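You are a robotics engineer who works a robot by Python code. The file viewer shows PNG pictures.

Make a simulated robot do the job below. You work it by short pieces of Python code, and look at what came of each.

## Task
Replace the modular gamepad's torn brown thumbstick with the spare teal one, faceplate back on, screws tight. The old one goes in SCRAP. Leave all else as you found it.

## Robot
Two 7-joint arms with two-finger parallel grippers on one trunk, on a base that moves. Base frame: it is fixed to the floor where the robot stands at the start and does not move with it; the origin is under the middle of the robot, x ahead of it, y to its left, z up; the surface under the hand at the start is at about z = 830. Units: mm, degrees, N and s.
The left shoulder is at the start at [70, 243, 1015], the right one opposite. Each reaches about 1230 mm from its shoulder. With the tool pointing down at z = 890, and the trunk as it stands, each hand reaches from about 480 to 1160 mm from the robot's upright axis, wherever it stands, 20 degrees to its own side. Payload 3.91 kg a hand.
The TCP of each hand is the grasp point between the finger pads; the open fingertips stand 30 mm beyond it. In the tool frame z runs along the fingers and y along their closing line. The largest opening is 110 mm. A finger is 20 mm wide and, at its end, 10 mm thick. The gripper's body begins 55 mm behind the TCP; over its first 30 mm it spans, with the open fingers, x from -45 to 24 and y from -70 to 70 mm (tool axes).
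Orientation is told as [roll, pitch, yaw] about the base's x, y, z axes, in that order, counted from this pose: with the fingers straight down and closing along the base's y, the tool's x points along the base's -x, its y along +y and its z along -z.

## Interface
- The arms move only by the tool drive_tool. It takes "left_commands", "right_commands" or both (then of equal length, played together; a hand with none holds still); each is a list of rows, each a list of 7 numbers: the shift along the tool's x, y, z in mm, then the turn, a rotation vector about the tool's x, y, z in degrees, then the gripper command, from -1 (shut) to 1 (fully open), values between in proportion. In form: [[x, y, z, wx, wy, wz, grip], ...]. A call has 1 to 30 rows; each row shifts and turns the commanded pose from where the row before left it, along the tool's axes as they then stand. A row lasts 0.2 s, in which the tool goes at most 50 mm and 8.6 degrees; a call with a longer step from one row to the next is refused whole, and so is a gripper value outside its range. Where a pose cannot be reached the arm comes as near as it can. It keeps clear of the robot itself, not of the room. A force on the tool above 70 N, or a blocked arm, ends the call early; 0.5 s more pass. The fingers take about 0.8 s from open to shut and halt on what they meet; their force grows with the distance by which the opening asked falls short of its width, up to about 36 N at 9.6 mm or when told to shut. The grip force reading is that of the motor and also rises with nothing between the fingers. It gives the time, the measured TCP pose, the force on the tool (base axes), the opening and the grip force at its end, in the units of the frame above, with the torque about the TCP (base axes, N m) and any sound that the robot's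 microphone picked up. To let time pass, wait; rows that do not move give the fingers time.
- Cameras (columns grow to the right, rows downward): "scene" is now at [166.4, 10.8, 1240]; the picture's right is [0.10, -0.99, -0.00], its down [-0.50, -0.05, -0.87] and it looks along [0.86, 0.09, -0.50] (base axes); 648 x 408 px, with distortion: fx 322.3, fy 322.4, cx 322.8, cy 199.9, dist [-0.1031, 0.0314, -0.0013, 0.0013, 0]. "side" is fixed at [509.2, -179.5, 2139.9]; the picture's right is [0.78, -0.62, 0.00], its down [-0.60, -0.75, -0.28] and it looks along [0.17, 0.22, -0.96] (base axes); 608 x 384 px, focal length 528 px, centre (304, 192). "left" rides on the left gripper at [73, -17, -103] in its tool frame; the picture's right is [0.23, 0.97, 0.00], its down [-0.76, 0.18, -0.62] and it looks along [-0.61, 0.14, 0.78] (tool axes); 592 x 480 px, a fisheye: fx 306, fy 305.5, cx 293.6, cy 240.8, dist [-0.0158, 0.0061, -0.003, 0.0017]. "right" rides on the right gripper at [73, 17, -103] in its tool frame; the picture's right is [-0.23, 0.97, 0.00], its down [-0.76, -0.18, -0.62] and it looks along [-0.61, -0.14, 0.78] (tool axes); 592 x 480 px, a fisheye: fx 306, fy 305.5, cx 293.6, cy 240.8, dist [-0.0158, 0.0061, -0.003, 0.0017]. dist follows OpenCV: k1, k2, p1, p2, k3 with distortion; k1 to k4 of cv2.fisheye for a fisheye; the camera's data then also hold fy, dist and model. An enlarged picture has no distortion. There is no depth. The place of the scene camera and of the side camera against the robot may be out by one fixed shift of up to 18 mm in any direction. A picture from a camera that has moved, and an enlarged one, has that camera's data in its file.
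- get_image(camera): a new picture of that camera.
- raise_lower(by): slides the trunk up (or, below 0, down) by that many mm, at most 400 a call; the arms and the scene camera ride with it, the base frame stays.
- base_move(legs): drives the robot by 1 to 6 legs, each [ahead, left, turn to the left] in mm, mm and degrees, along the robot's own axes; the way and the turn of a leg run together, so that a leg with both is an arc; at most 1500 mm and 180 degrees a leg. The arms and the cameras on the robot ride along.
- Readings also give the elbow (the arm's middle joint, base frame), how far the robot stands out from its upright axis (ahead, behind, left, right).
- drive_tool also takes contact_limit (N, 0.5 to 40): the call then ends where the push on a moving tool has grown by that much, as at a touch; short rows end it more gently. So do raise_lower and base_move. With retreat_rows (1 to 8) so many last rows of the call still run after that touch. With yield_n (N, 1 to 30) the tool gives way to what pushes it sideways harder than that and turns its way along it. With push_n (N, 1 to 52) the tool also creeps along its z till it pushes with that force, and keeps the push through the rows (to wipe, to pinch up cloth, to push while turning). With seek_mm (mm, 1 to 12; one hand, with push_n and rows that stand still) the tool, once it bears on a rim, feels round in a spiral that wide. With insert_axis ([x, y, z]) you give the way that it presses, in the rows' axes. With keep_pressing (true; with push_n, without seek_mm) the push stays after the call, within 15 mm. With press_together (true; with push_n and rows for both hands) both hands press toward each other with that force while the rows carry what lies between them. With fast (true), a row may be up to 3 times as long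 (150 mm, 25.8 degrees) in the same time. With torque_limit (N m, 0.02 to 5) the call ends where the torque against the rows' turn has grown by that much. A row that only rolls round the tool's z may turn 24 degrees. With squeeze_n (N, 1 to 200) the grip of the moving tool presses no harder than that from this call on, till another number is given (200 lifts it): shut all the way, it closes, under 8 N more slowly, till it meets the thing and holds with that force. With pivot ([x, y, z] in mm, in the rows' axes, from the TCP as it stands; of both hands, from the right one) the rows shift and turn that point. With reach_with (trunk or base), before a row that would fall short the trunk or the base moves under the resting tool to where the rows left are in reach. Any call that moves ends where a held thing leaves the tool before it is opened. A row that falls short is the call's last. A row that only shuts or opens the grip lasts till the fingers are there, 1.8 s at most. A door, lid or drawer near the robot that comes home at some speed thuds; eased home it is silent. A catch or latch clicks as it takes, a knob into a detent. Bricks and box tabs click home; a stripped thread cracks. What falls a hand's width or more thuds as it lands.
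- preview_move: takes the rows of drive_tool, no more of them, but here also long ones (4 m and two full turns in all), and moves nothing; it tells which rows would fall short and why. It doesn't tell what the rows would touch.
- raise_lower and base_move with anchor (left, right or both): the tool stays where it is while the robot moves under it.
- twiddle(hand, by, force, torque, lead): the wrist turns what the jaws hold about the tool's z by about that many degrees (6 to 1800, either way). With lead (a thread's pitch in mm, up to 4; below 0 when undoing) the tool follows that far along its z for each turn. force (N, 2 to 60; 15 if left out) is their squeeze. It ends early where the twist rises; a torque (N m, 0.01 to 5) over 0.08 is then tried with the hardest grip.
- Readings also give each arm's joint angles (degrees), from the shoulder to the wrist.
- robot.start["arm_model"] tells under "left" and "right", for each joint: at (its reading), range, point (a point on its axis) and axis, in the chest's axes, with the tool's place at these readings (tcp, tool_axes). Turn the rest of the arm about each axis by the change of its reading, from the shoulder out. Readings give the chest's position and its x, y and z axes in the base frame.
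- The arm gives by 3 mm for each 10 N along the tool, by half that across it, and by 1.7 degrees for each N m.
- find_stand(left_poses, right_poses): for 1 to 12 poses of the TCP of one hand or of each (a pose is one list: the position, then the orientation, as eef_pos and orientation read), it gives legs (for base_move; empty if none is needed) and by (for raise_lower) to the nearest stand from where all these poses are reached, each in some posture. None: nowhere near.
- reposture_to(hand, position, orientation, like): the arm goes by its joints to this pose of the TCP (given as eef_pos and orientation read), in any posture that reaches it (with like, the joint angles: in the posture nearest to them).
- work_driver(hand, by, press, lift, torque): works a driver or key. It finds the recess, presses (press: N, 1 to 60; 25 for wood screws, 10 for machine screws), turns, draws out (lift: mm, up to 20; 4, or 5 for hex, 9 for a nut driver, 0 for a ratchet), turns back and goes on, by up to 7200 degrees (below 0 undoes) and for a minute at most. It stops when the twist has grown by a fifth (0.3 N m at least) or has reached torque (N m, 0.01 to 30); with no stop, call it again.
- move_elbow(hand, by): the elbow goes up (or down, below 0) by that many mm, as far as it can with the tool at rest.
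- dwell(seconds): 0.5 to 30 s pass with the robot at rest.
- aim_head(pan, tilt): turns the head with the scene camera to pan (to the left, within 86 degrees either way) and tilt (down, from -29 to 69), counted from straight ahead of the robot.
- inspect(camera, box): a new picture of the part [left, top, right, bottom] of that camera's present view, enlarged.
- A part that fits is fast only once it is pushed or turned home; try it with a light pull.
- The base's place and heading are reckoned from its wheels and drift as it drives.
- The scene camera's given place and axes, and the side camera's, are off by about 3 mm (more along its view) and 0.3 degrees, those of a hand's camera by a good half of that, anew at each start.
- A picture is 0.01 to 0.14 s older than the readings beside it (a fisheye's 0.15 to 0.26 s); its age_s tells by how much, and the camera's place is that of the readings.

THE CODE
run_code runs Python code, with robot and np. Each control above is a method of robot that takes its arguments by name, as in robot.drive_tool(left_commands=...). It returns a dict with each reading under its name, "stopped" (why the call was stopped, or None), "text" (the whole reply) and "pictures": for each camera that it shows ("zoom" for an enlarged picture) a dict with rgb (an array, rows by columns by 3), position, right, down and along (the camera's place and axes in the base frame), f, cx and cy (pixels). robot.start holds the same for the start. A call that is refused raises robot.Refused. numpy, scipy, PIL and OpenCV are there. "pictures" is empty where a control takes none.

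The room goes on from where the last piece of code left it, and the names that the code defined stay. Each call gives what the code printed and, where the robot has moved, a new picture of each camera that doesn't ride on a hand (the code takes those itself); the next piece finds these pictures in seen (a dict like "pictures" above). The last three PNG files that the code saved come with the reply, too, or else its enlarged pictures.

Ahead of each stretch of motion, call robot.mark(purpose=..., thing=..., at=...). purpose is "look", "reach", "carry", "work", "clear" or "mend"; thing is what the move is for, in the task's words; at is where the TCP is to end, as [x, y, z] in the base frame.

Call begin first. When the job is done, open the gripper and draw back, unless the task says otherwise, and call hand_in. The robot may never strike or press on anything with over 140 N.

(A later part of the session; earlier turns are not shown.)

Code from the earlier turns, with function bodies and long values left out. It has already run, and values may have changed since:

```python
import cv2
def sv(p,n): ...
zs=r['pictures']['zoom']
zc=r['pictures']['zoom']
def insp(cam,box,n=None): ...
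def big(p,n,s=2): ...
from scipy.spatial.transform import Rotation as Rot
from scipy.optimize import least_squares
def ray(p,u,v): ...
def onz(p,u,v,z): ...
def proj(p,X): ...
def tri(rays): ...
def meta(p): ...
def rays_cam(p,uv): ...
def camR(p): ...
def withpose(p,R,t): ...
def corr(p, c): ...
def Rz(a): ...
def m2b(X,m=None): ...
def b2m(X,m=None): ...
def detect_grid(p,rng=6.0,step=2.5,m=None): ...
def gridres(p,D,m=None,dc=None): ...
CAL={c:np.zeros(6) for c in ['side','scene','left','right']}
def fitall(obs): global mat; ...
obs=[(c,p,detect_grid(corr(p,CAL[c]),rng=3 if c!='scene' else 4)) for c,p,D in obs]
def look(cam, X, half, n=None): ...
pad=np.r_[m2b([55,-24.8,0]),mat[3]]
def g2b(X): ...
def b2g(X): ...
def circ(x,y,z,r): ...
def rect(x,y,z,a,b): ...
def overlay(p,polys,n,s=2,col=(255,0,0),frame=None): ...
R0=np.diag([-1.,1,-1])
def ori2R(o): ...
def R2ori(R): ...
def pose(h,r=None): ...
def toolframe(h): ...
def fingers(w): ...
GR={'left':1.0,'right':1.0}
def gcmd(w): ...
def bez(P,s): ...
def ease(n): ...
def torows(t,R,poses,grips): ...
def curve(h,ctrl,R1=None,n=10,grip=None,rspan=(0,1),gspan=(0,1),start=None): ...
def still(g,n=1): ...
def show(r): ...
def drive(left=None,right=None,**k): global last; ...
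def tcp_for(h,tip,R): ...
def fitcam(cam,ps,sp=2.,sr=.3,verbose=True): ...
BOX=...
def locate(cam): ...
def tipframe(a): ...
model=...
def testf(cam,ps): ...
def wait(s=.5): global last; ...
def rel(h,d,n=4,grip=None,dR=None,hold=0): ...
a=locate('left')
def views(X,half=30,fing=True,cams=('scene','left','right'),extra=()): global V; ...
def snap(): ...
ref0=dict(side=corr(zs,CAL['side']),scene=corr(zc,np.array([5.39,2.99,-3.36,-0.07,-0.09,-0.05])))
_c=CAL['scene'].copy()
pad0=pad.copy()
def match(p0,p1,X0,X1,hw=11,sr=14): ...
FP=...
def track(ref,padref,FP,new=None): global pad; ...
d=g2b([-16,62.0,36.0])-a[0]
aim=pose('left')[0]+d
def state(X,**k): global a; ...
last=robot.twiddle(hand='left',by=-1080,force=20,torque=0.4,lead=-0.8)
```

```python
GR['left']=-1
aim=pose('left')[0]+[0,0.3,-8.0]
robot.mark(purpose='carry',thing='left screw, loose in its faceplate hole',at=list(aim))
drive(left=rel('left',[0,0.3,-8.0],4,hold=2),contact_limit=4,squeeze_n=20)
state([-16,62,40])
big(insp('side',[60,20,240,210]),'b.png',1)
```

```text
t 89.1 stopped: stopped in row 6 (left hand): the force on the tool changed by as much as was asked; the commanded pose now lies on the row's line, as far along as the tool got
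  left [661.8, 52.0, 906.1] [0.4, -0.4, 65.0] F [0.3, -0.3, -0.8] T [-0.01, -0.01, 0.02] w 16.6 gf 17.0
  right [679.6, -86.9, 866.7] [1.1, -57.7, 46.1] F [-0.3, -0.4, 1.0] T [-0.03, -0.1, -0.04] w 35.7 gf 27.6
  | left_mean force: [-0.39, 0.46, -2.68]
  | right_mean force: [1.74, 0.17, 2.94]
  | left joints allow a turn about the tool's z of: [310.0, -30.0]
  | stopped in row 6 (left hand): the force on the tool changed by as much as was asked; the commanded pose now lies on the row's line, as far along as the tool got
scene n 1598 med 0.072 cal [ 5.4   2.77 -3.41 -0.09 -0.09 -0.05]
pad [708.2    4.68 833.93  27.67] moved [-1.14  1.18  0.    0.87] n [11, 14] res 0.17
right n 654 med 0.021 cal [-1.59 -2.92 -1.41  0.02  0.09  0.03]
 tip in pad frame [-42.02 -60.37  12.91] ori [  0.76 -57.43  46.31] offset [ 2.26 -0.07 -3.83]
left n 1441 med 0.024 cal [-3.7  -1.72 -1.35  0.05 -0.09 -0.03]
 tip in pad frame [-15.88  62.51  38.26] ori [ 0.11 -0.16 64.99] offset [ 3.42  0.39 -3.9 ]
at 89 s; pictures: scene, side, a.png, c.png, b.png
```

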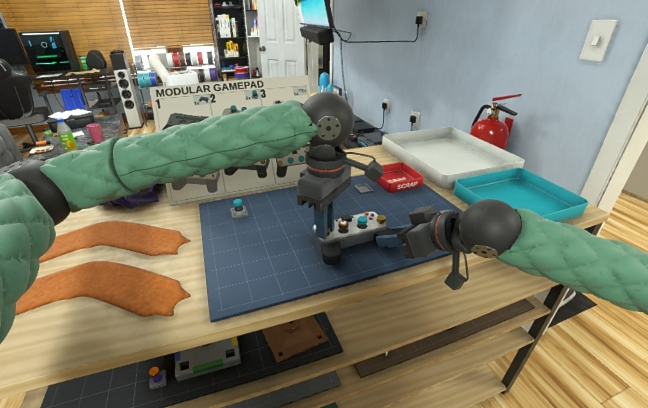

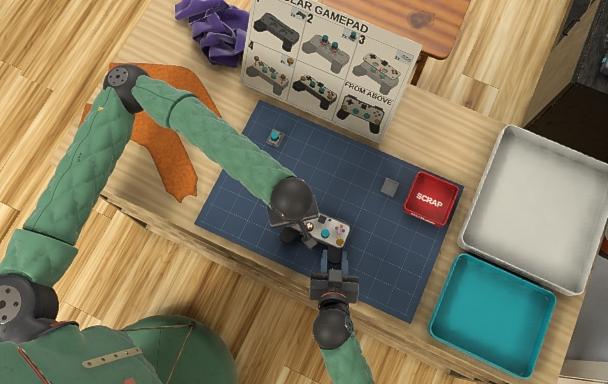

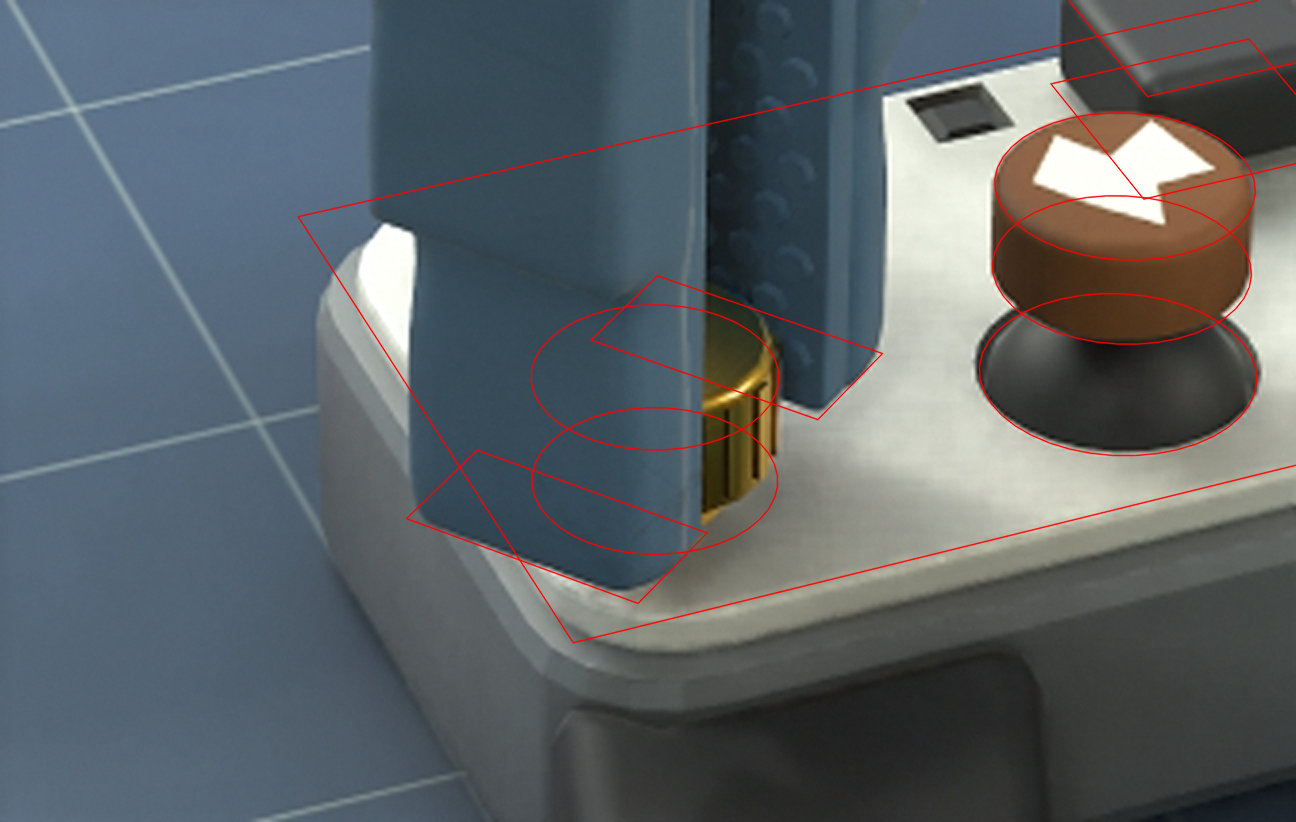

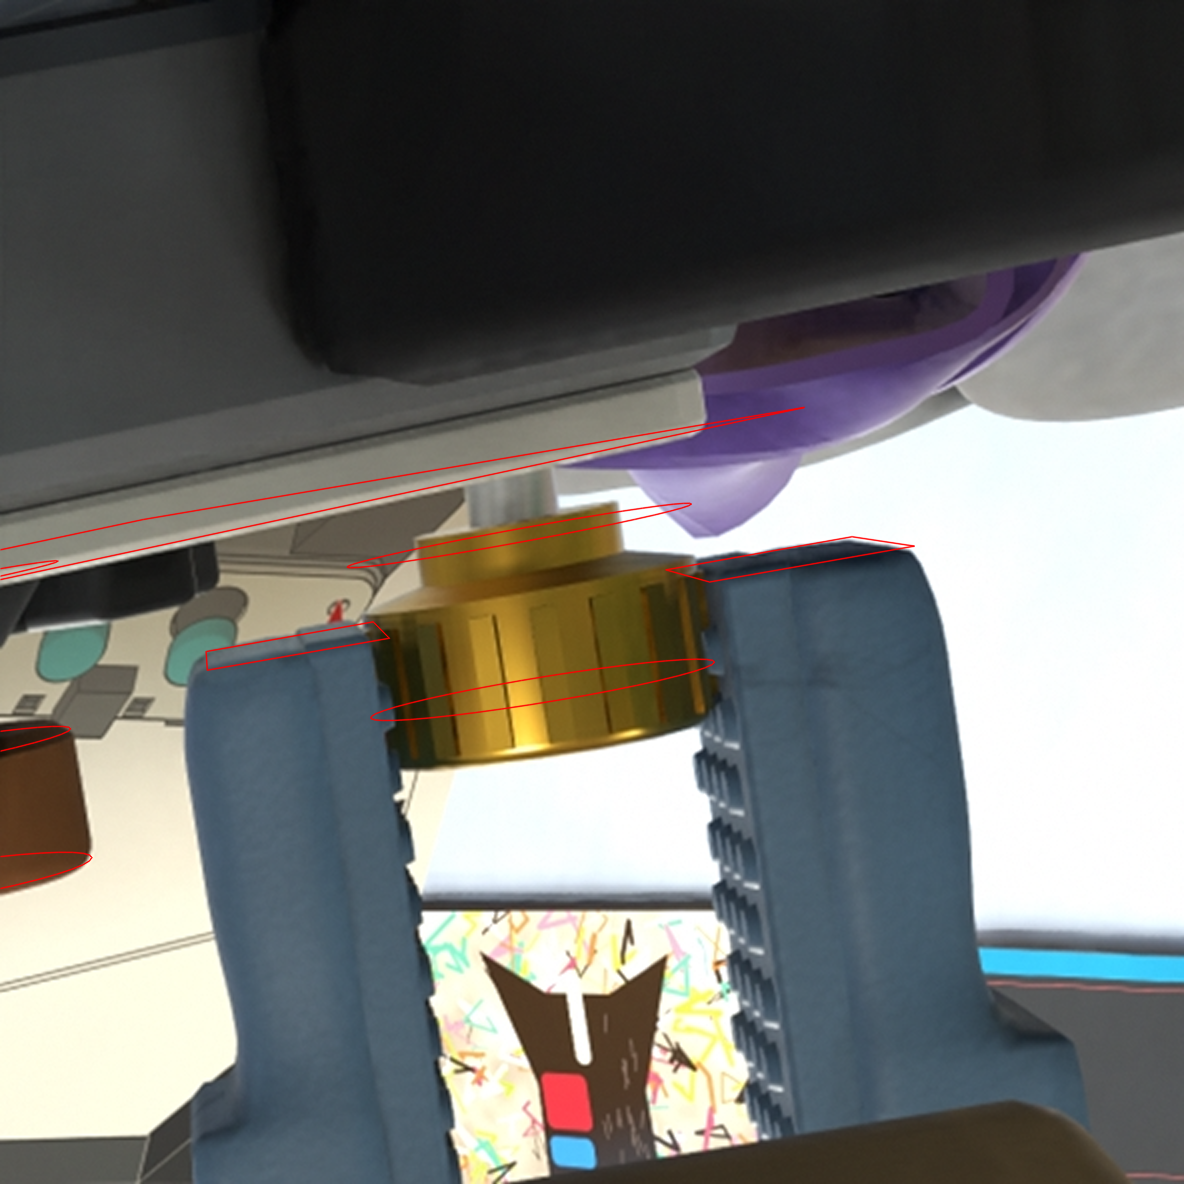

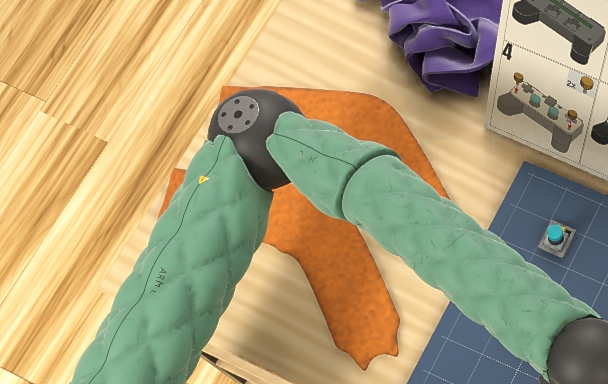

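```python
g=gcmd(28.5)
def tipgoal(X,R1,h='left',cur=None):
    # reading-frame TCP goal that brings the true fingertips to camera-frame point X
    cur=cur or a; t,R=pose(h); return t+(np.array(X)-cur[0])+30*(R[:,2]-R1[:,2])
def Rgoal(yaw,h='left',cur=None):
    cur=cur or a; t,R=pose(h); return ori2R([0,0,yaw])@cur[1].T@R
robot.mark(purpose='clear',thing='left screw',at=list(pose('left')[0]))
drive(left=still(g,1))
R1=Rgoal(8); t1=tipgoal(g2b([-16,-62,56]),R1); t0=pose('left')[0]
robot.mark(purpose='reach',thing='right screw',at=list(t1))
drive(left=curve('left',[t0+[0,0,45],t0+[0,0,50],t1+[0,0,30],t1],R1,n=14,rspan=(.08,1)))
print(last['left_elbow'])
last=robot.move_elbow(hand='left',by=1210-last['left_elbow'][2]); show(last); print(last['left_elbow'],last['left_joint angles'])
wait(.5)
state([-16,-62,45],cams=('scene','left')); look('right',g2b([-16,62,40]),30,'c.png')
```

```text
t 90.1 stopped: None
  left [661.6, 52.0, 906.4] [0.3, -0.4, 65.1] F [-1.2, 0.0, 0.2] T [0.01, 0.02, -0.02] w 28.7 gf 0.1
  right [679.6, -87.0, 866.7] [1.2, -57.5, 46.1] F [0.4, 0.3, 1.0] T [-0.05, -0.09, 0.04] w 35.7 gf 28.0
  | left_mean force: [0.11, 0.35, 0.23]
  | right_mean force: [-0.47, 0.42, 0.13]
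  | left joints allow a turn about the tool's z of: [310.0, -30.0]
t 93.2 stopped: None
  left [719.9, -59.7, 923.6] [0.4, 0.0, 8.1] F [1.0, 0.3, 0.5] T [-0.01, 0.0, -0.01] w 28.7 gf 0.0
  right [679.9, -88.1, 867.2] [1.2, -57.5, 46.1] F [0.6, 0.5, 0.2] T [0.09, 0.04, 0.07] w 35.7 gf 28.4
  | left joints allow a turn about the tool's z of: [250.0, -80.0]
[582.0, 416.8, 1030.3]
t 95.0 stopped: None
  left [720.1, -59.2, 924.1] [0.4, -0.1, 8.2] F [0.0, 0.2, 0.1] T [-0.02, 0.01, 0.02] w 28.7 gf 0.1
  right [679.8, -88.1, 867.2] [1.2, -57.5, 46.1] F [-1.4, -0.6, -0.4] T [-0.05, -0.07, -0.09] w 35.7 gf 27.8
[547.3, 405.5, 1215.6] [114.3, 21.2, -108.0, 101.8, 110.2, -77.7, 83.1]
t 95.5 stopped: None
  left [718.0, -59.2, 924.6] [0.4, -0.1, 8.2] F [0.8, 0.0, -1.4] T [0.03, -0.02, 0.01] w 28.7 gf 0.0
  right [679.9, -88.1, 867.2] [1.2, -57.5, 46.1] F [-0.6, -0.2, -0.5] T [-0.08, -0.05, -0.02] w 35.7 gf 28.2
  | left_mean force: [-0.22, -0.02, 0.14]
  | right_mean force: [-0.27, -0.11, -0.04]
scene n 1675 med 0.076 cal [ 5.4   2.92 -3.42 -0.08 -0.08 -0.05]
pad [708.2    4.58 833.93  27.63] moved [-1.14  1.07  0.    0.84] n [4, 15] res 0.16
right n 642 med 0.023 cal [-1.65 -2.83 -1.43  0.02  0.08  0.02]
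 tip in pad frame [-41.94 -60.43  12.91] ori [  0.74 -57.37  46.35] offset [ 2.09  1.02 -4.24]
left n 1802 med 0.04 cal [ 0.   -0.3   0.09 -0.02 -0.13  0.02]
 tip in pad frame [-16.6  -62.52  56.43] ori [0.22 0.03 8.25] offset [ 4.47  0.47 -4.23]
at 96 s; pictures: scene, side, a.png, b.png, c.png
```

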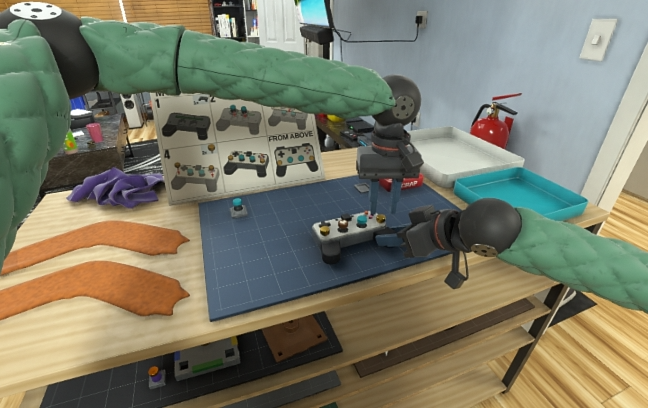

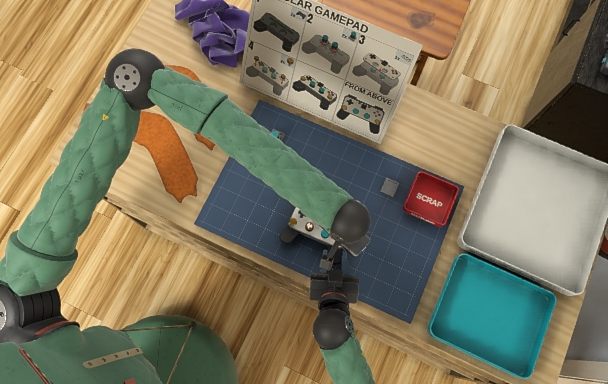

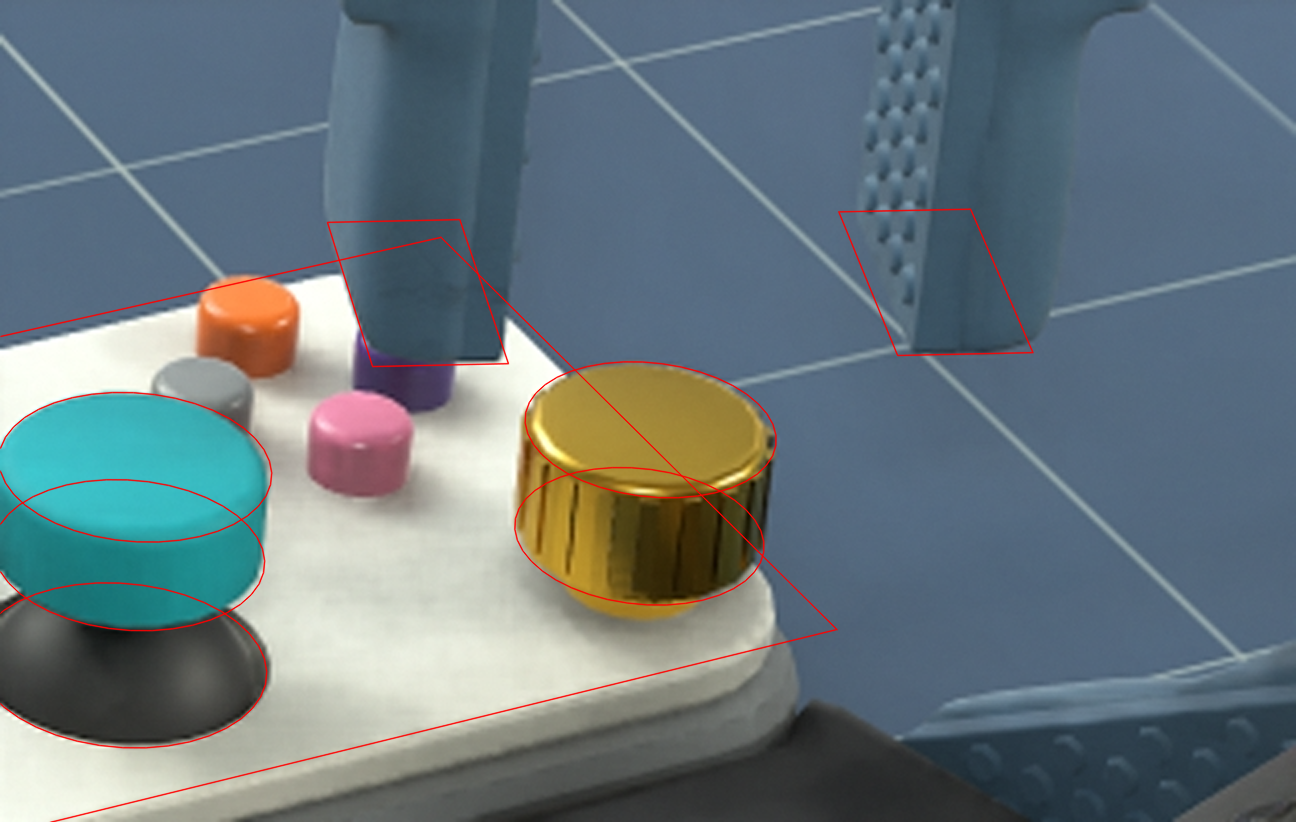

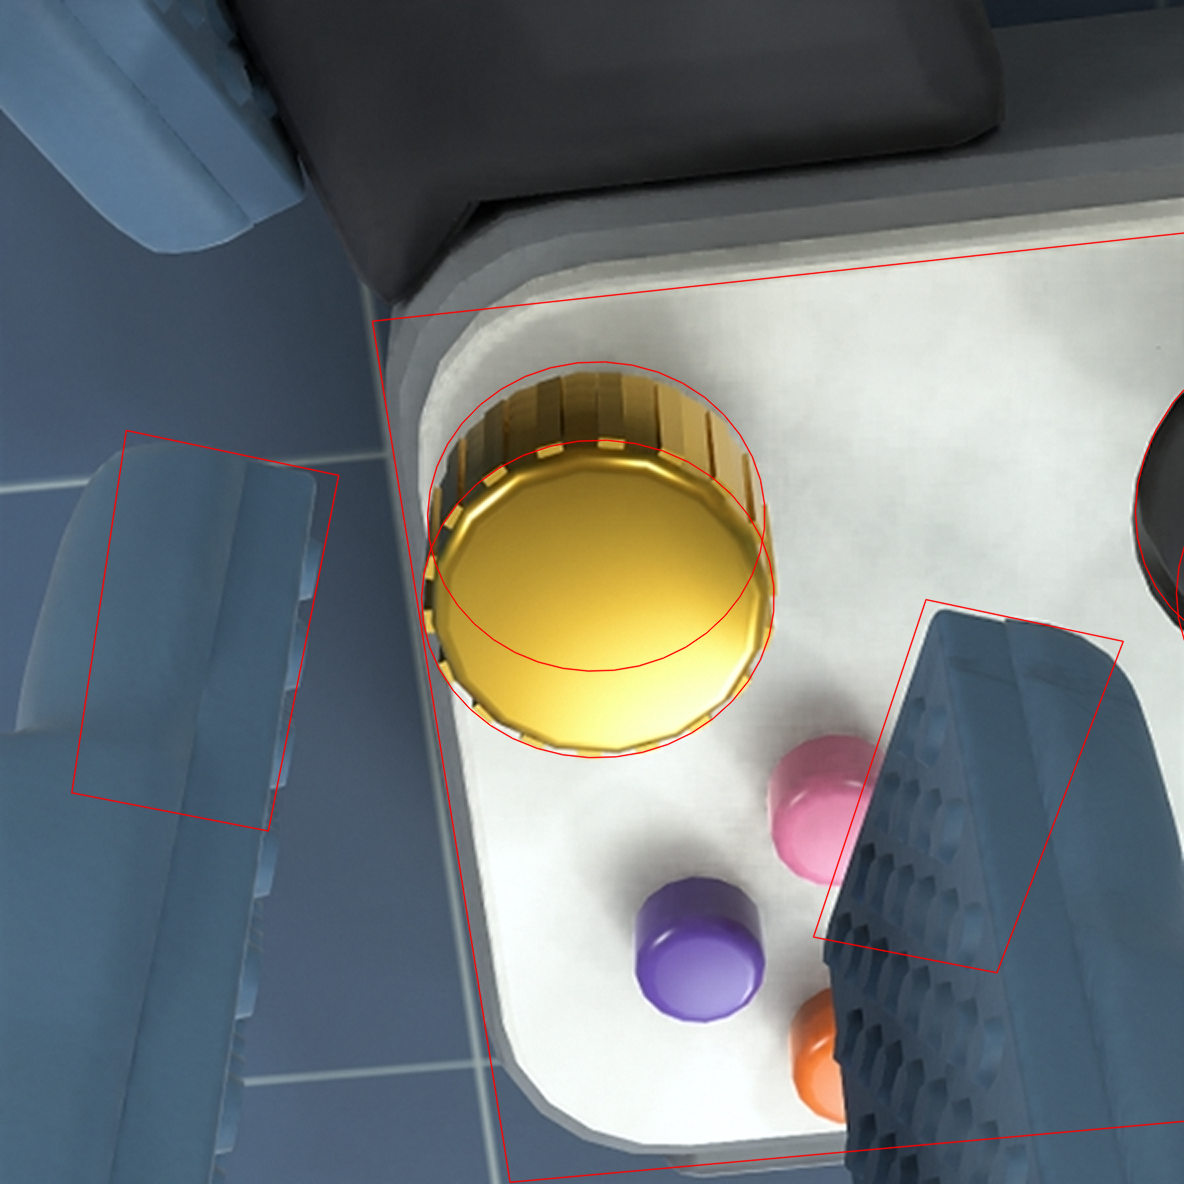

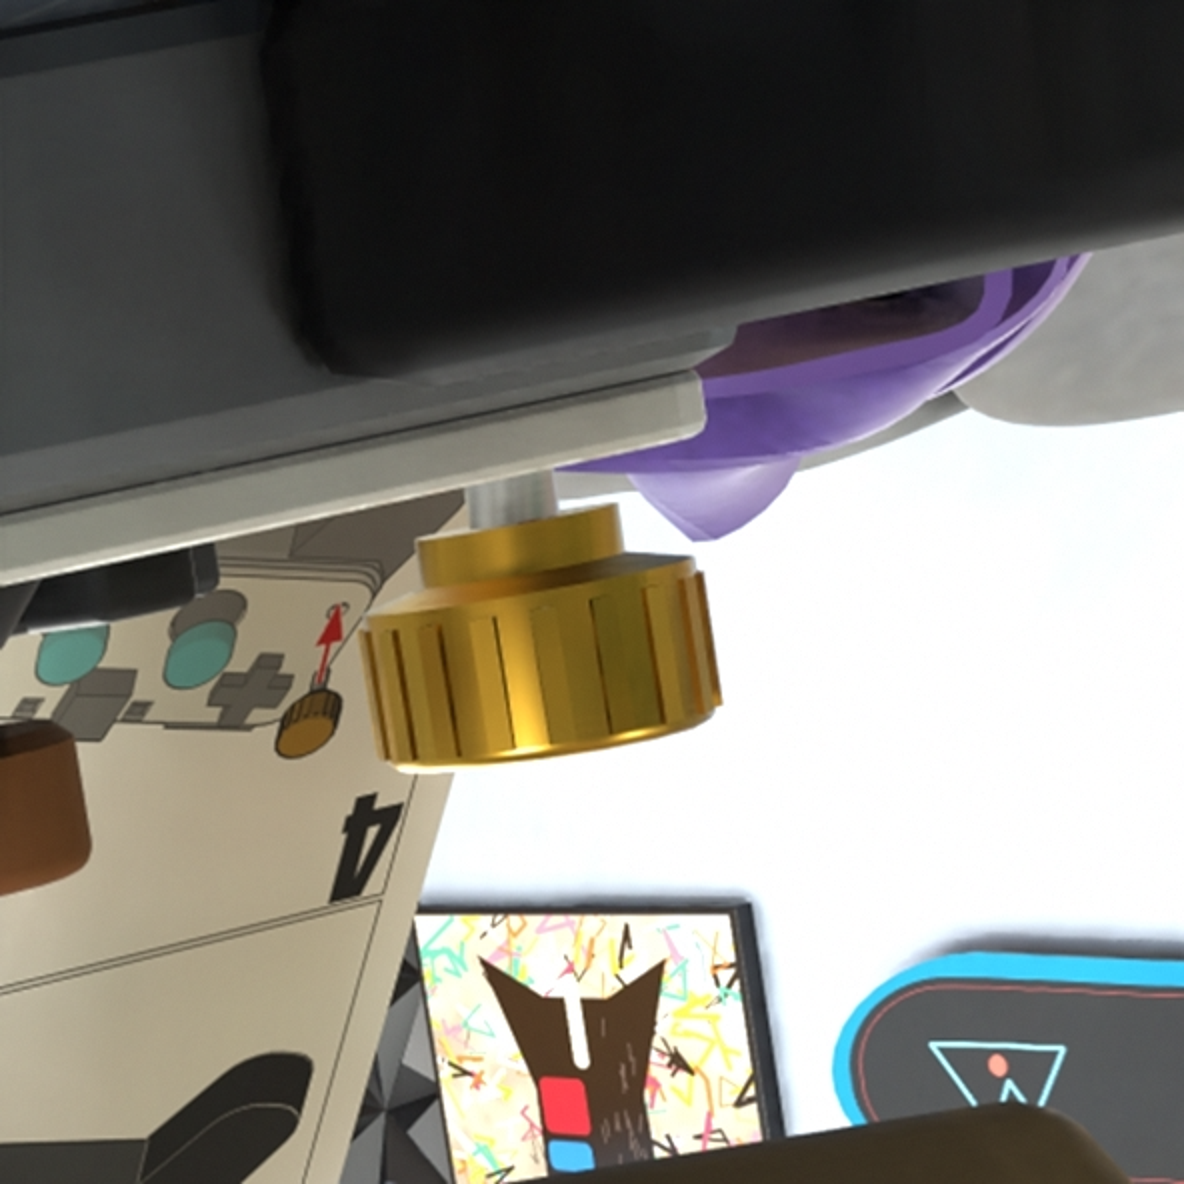

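```python
d=g2b([-16,-61.9,36.2])-a[0]; aim=pose('left')[0]+d
robot.mark(purpose='reach',thing='right screw',at=list(aim))
drive(left=rel('left',d,4))
robot.mark(purpose='work',thing='right screw',at=list(aim))
last=robot.twiddle(hand='left',by=-720,force=22,torque=0.4,lead=-0.8); show(last)
print(last['left_elbow'],last['left_joint angles'])
state([-16,-62,40])
```

```text
t 96.6 stopped: None
  left [719.0, -58.7, 904.0] [0.4, 0.0, 8.2] F [0.2, 0.2, 0.0] T [-0.01, -0.01, -0.01] w 28.7 gf 0.1
  right [679.9, -88.2, 867.2] [1.2, -57.5, 46.1] F [-0.1, 0.1, 0.2] T [-0.06, -0.04, 0.12] w 35.7 gf 28.4
  | left joints allow a turn about the tool's z of: [250.0, -110.0]
t 133.6 stopped: None
  left [720.4, -58.2, 906.0] [1.0, 0.4, 4.3] F [0.1, 1.1, 0.4] T [0.0, 0.03, 0.01] w 27.5 gf 0.1
  right [679.7, -88.3, 867.5] [1.0, -57.4, 46.5] F [-1.0, 0.5, -2.4] T [-0.03, 0.06, 0.1] w 35.7 gf 28.2
  | left_mean force: [0.49, -0.36, 0.22]
  | right_mean force: [-0.5, -0.41, -1.69]
  | fingers rolled: -720.0
  | strokes: 6
[583.7, 416.2, 1006.8] [88.7, 22.5, -78.7, 101.9, 90.8, -101.6, 83.8]
scene n 1655 med 0.075 cal [ 5.39  2.93 -3.43 -0.08 -0.09 -0.06]
pad [708.06   4.5  833.93  27.84] moved [-1.28  1.    0.    1.04] n [4, 14] res 0.23
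right n 417 med 0.011 cal [-2.23 -4.3   0.6   0.03  0.26  0.03]
 tip in pad frame [-39.21 -60.38  13.09] ori [  0.57 -57.3   46.65] offset [ 4.87  2.41 -4.31]
left n 1335 med 0.03 cal [-0.23 -0.36  0.38 -0.   -0.01 -0.  ]
 tip in pad frame [-16.05 -61.5   37.69] ori [0.84 0.4  4.42] offset [ 2.43  0.32 -4.38]
at 134 s; pictures: scene, side, a.png, b.png, c.png
```

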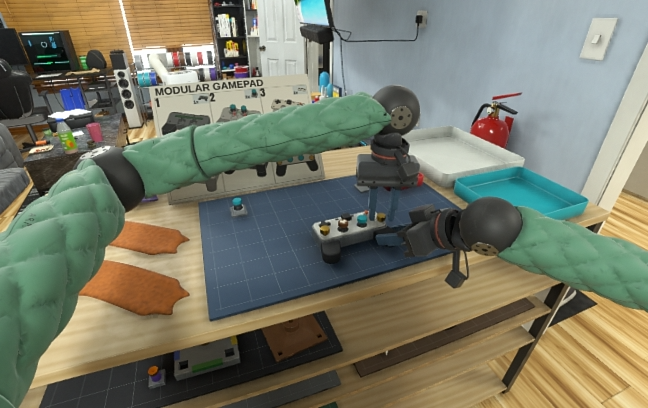

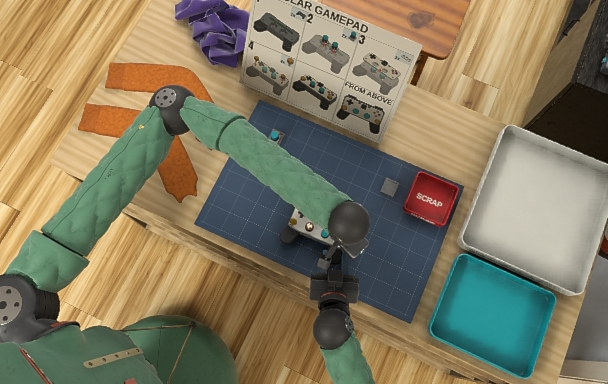

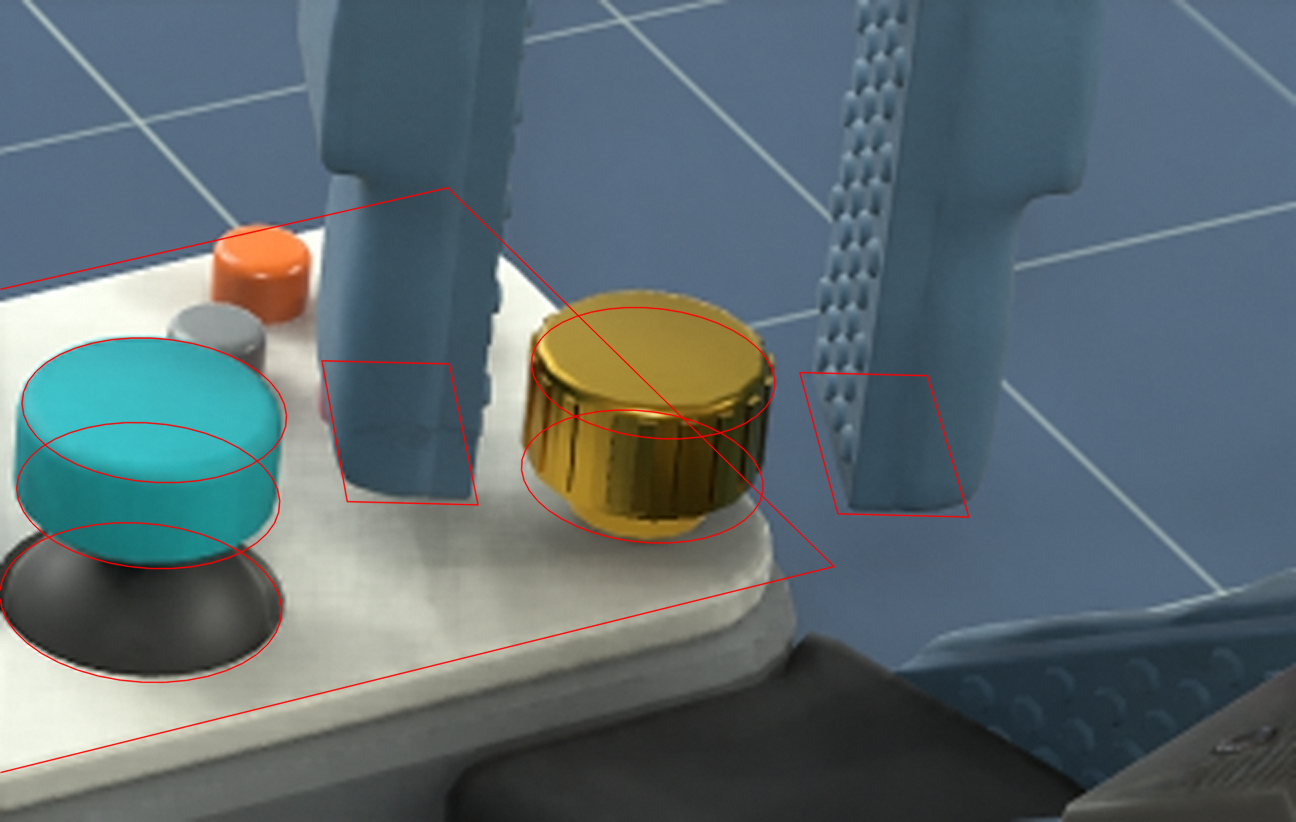

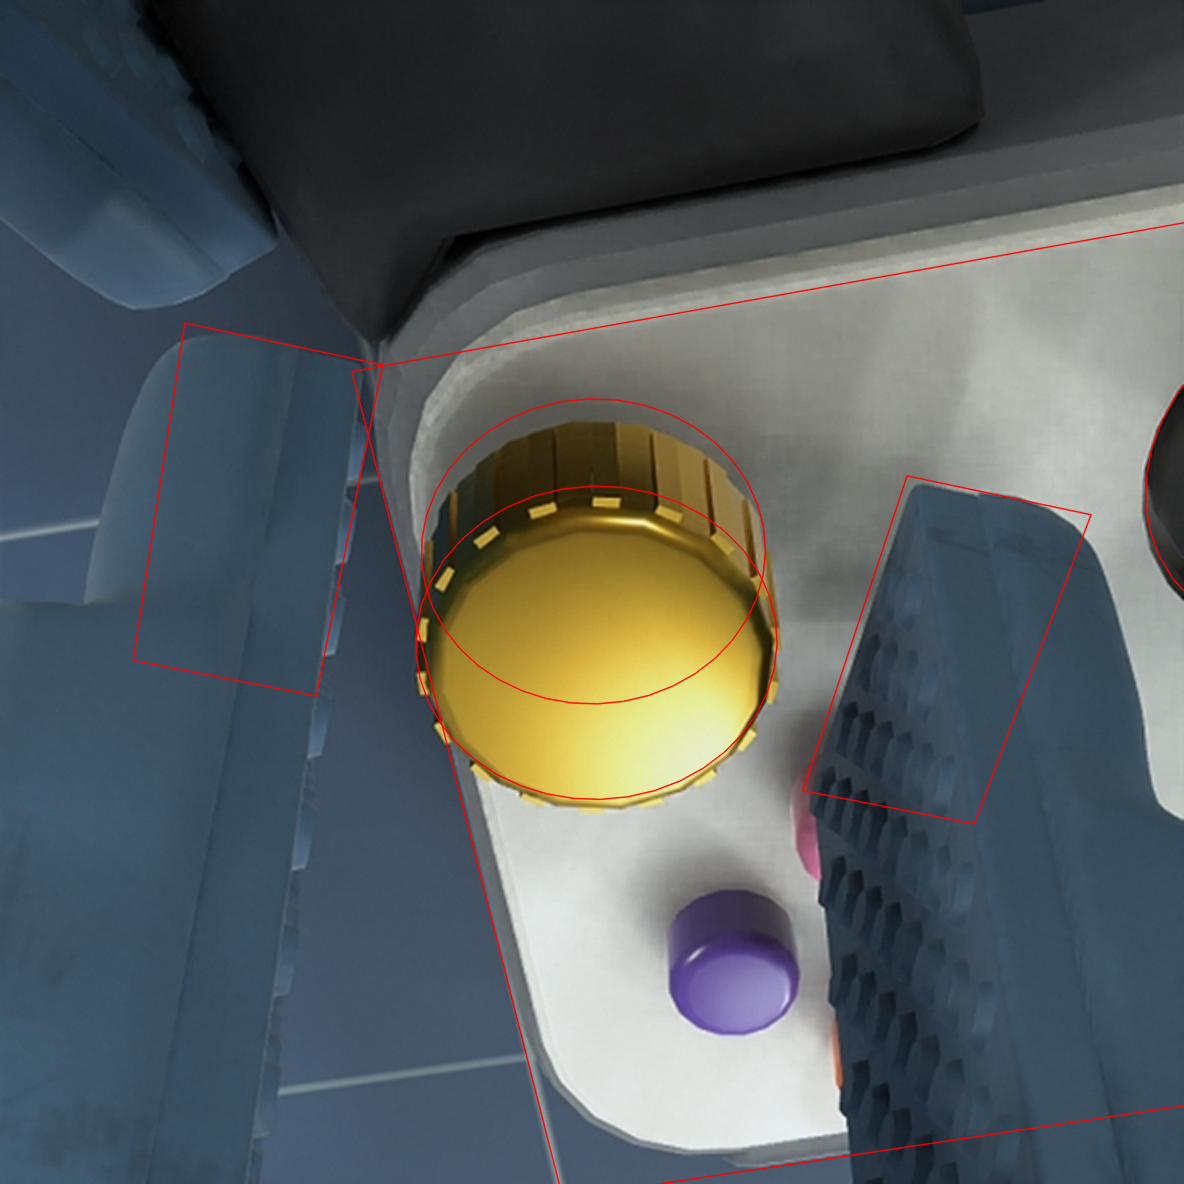

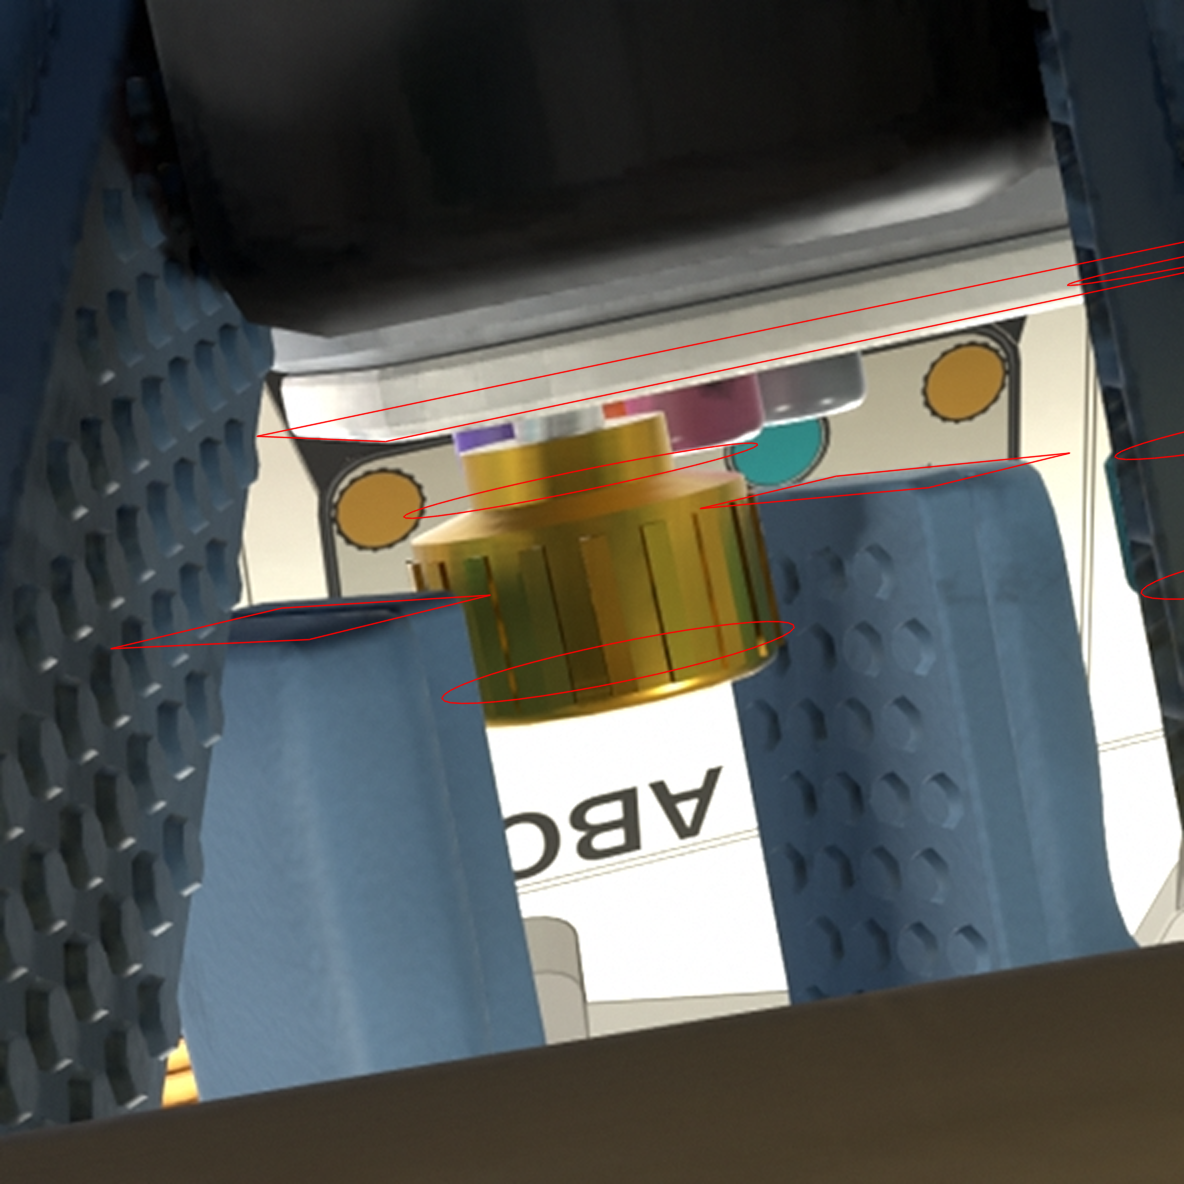

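```python
AM=robot.start['arm_model']
def fk(h,q,dz=0):
    m=AM[h]; T=np.eye(4); el=None
    for i in range(7):
        if i==3: el=T@np.r_[m['point'][3],1]
        ax=np.array(m['axis'][i]); Rj=Rot.from_rotvec(ax/np.linalg.norm(ax)*np.radians(q[i]-m['at'][i])).as_matrix(); p=np.array(m['point'][i])
        A=np.eye(4);A[:3,:3]=Rj;A[:3,3]=p-Rj@p; T=T@A
    C=np.array(last['chest axes']).T; c=np.array(last['chest position'])+[0,0,dz]
    return C@(T@np.r_[m['tcp'],1])[:3]+c, C@T[:3,:3]@np.array(m['tool_axes']).T, C@el[:3]+c
def pref(h,t,R,dz):
    q0=np.array(AM[h]['at'])
    def f(q):
        a,b,_=fk(h,q,dz); return np.r_[a-t,Rot.from_matrix(b@R.T).as_rotvec(degrees=True)*3,(q-q0)*.01]
    q=least_squares(f,np.array(last[h+'_joint angles'])).x; return np.round(q),np.round(fk(h,q,dz)[2])
for dz in (0,100,200,280):
    print(dz,pref('left',[662,52,905],R0,dz),pref('left',[720,-58,905],R0,dz)[1],pref('right',*pose('right'),dz))
```

```text
0 (array([  77.,   33.,  -65.,  115.,   87., -111.,   79.]), array([536., 503., 918.])) [585. 395. 931.] (array([ 64.,  54., -66., 131.,  53., -50.,  33.]), array([ 389., -663.,  875.]))
100 (array([  70.,   34.,  -68.,  115.,   79., -106.,   77.]), array([516., 512., 963.])) [570. 404. 973.] (array([ 57.,  54., -70., 128.,  43., -44.,  34.]), array([ 368., -662.,  932.]))
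200 (array([  63.,   34.,  -72.,  114.,   71., -101.,   74.]), array([ 494.,  516., 1014.])) [ 551.  407. 1022.] (array([ 49.,  53., -72., 124.,  34., -38.,  33.]), array([ 347., -654.,  985.]))
280 (array([ 59.,  34., -75., 111.,  65., -96.,  72.]), array([ 476.,  515., 1060.])) [ 535.  406. 1064.] (array([ 42.,  51., -72., 119.,  29., -33.,  32.]), array([ 329., -641., 1024.]))
at 134 s; pictures: none, as the robot has not moved
```

```python
robot.mark(purpose='mend',thing='left elbow clear of the table',at=list(pose('left')[0]))
last=robot.raise_lower(by=220,anchor='both'); show(last); print(last['left_elbow'],last['right_elbow'],last['chest position'])
wait(.5)
def boxfor(cam,Xs,p0=None):
    p0=p0 or corr(robot.get_image(camera=cam)['pictures'][cam],CAL[cam]); uv=proj(p0,Xs); H,W=p0['rgb'].shape[:2]
    return [int(max(0,uv[:,0].min())),int(max(0,uv[:,1].min())),int(min(W,uv[:,0].max()+1)),int(min(H,uv[:,1].max()+1))]
BOX['scene']=[boxfor('scene',m2b(rect(x,y,0,60,65))) for x,y in [(190,170),(20,170),(190,-30),(0,10),(70,-170)]]
PB=boxfor('scene',g2b(np.r_[rect(-10,0,0,50,80),rect(0,0,50,35,75)])); print(BOX['scene'],PB)
def snap():
    locate('scene')
    return dict(side=corr(insp('side',[270,190,365,275]),CAL['side']),scene=corr(insp('scene',PB),CAL['scene']))
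locate('scene'); a=locate('left'); locate('right')
views([-16,-62,40],cams=('scene','left')); overlay(look('scene',g2b([0,0,30]),60),model,'c.png')
```

```text
t 137.5 stopped: None
  left [720.8, -58.6, 904.4] [0.9, 0.4, 4.3] F [0.8, -0.6, 0.6] T [0.01, 0.02, -0.03] w 27.5 gf 0.0
  right [679.9, -87.8, 867.1] [0.5, -57.6, 46.4] F [1.4, 0.4, 1.3] T [0.07, -0.11, -0.05] w 35.7 gf 27.4
[568.4, 422.3, 1115.7] [344.2, -652.4, 1006.3] [11.8, -2.5, 1231.9]
t 138.0 stopped: None
  left [720.9, -58.6, 904.9] [0.9, 0.4, 4.3] F [-0.6, -0.1, 0.0] T [0.01, -0.01, 0.01] w 27.5 gf 0.0
  right [679.9, -87.8, 867.1] [0.6, -57.6, 46.4] F [1.9, 1.1, -0.7] T [-0.01, -0.12, -0.09] w 35.7 gf 28.1
  | left_mean force: [0.14, 0.06, 0.07]
  | right_mean force: [2.28, 0.16, 0.16]
[[228, 270, 287, 315], [238, 315, 309, 378], [299, 253, 359, 294], [306, 303, 380, 362], [361, 267, 429, 313]] [309, 276, 387, 339]
scene n 1433 med 0.051 cal [ 5.35  2.38 -3.33 -0.11 -0.09 -0.06]
left n 1322 med 0.031 cal [-1.4  -0.9   0.87 -0.03 -0.04 -0.08]
 tip in pad frame [-15.55 -61.25  36.73] ori [0.8  0.41 4.41] offset [ 2.25  1.22 -4.24]
right n 557 med 0.02 cal [-1.95 -1.92 -2.2   0.12  0.18 -0.04]
 tip in pad frame [-41.78 -60.11  12.85] ori [  0.3  -57.48  46.67] offset [ 2.04  1.09 -4.24]
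at 138 s; pictures: scene, side, a.png, b.png, c.png
```

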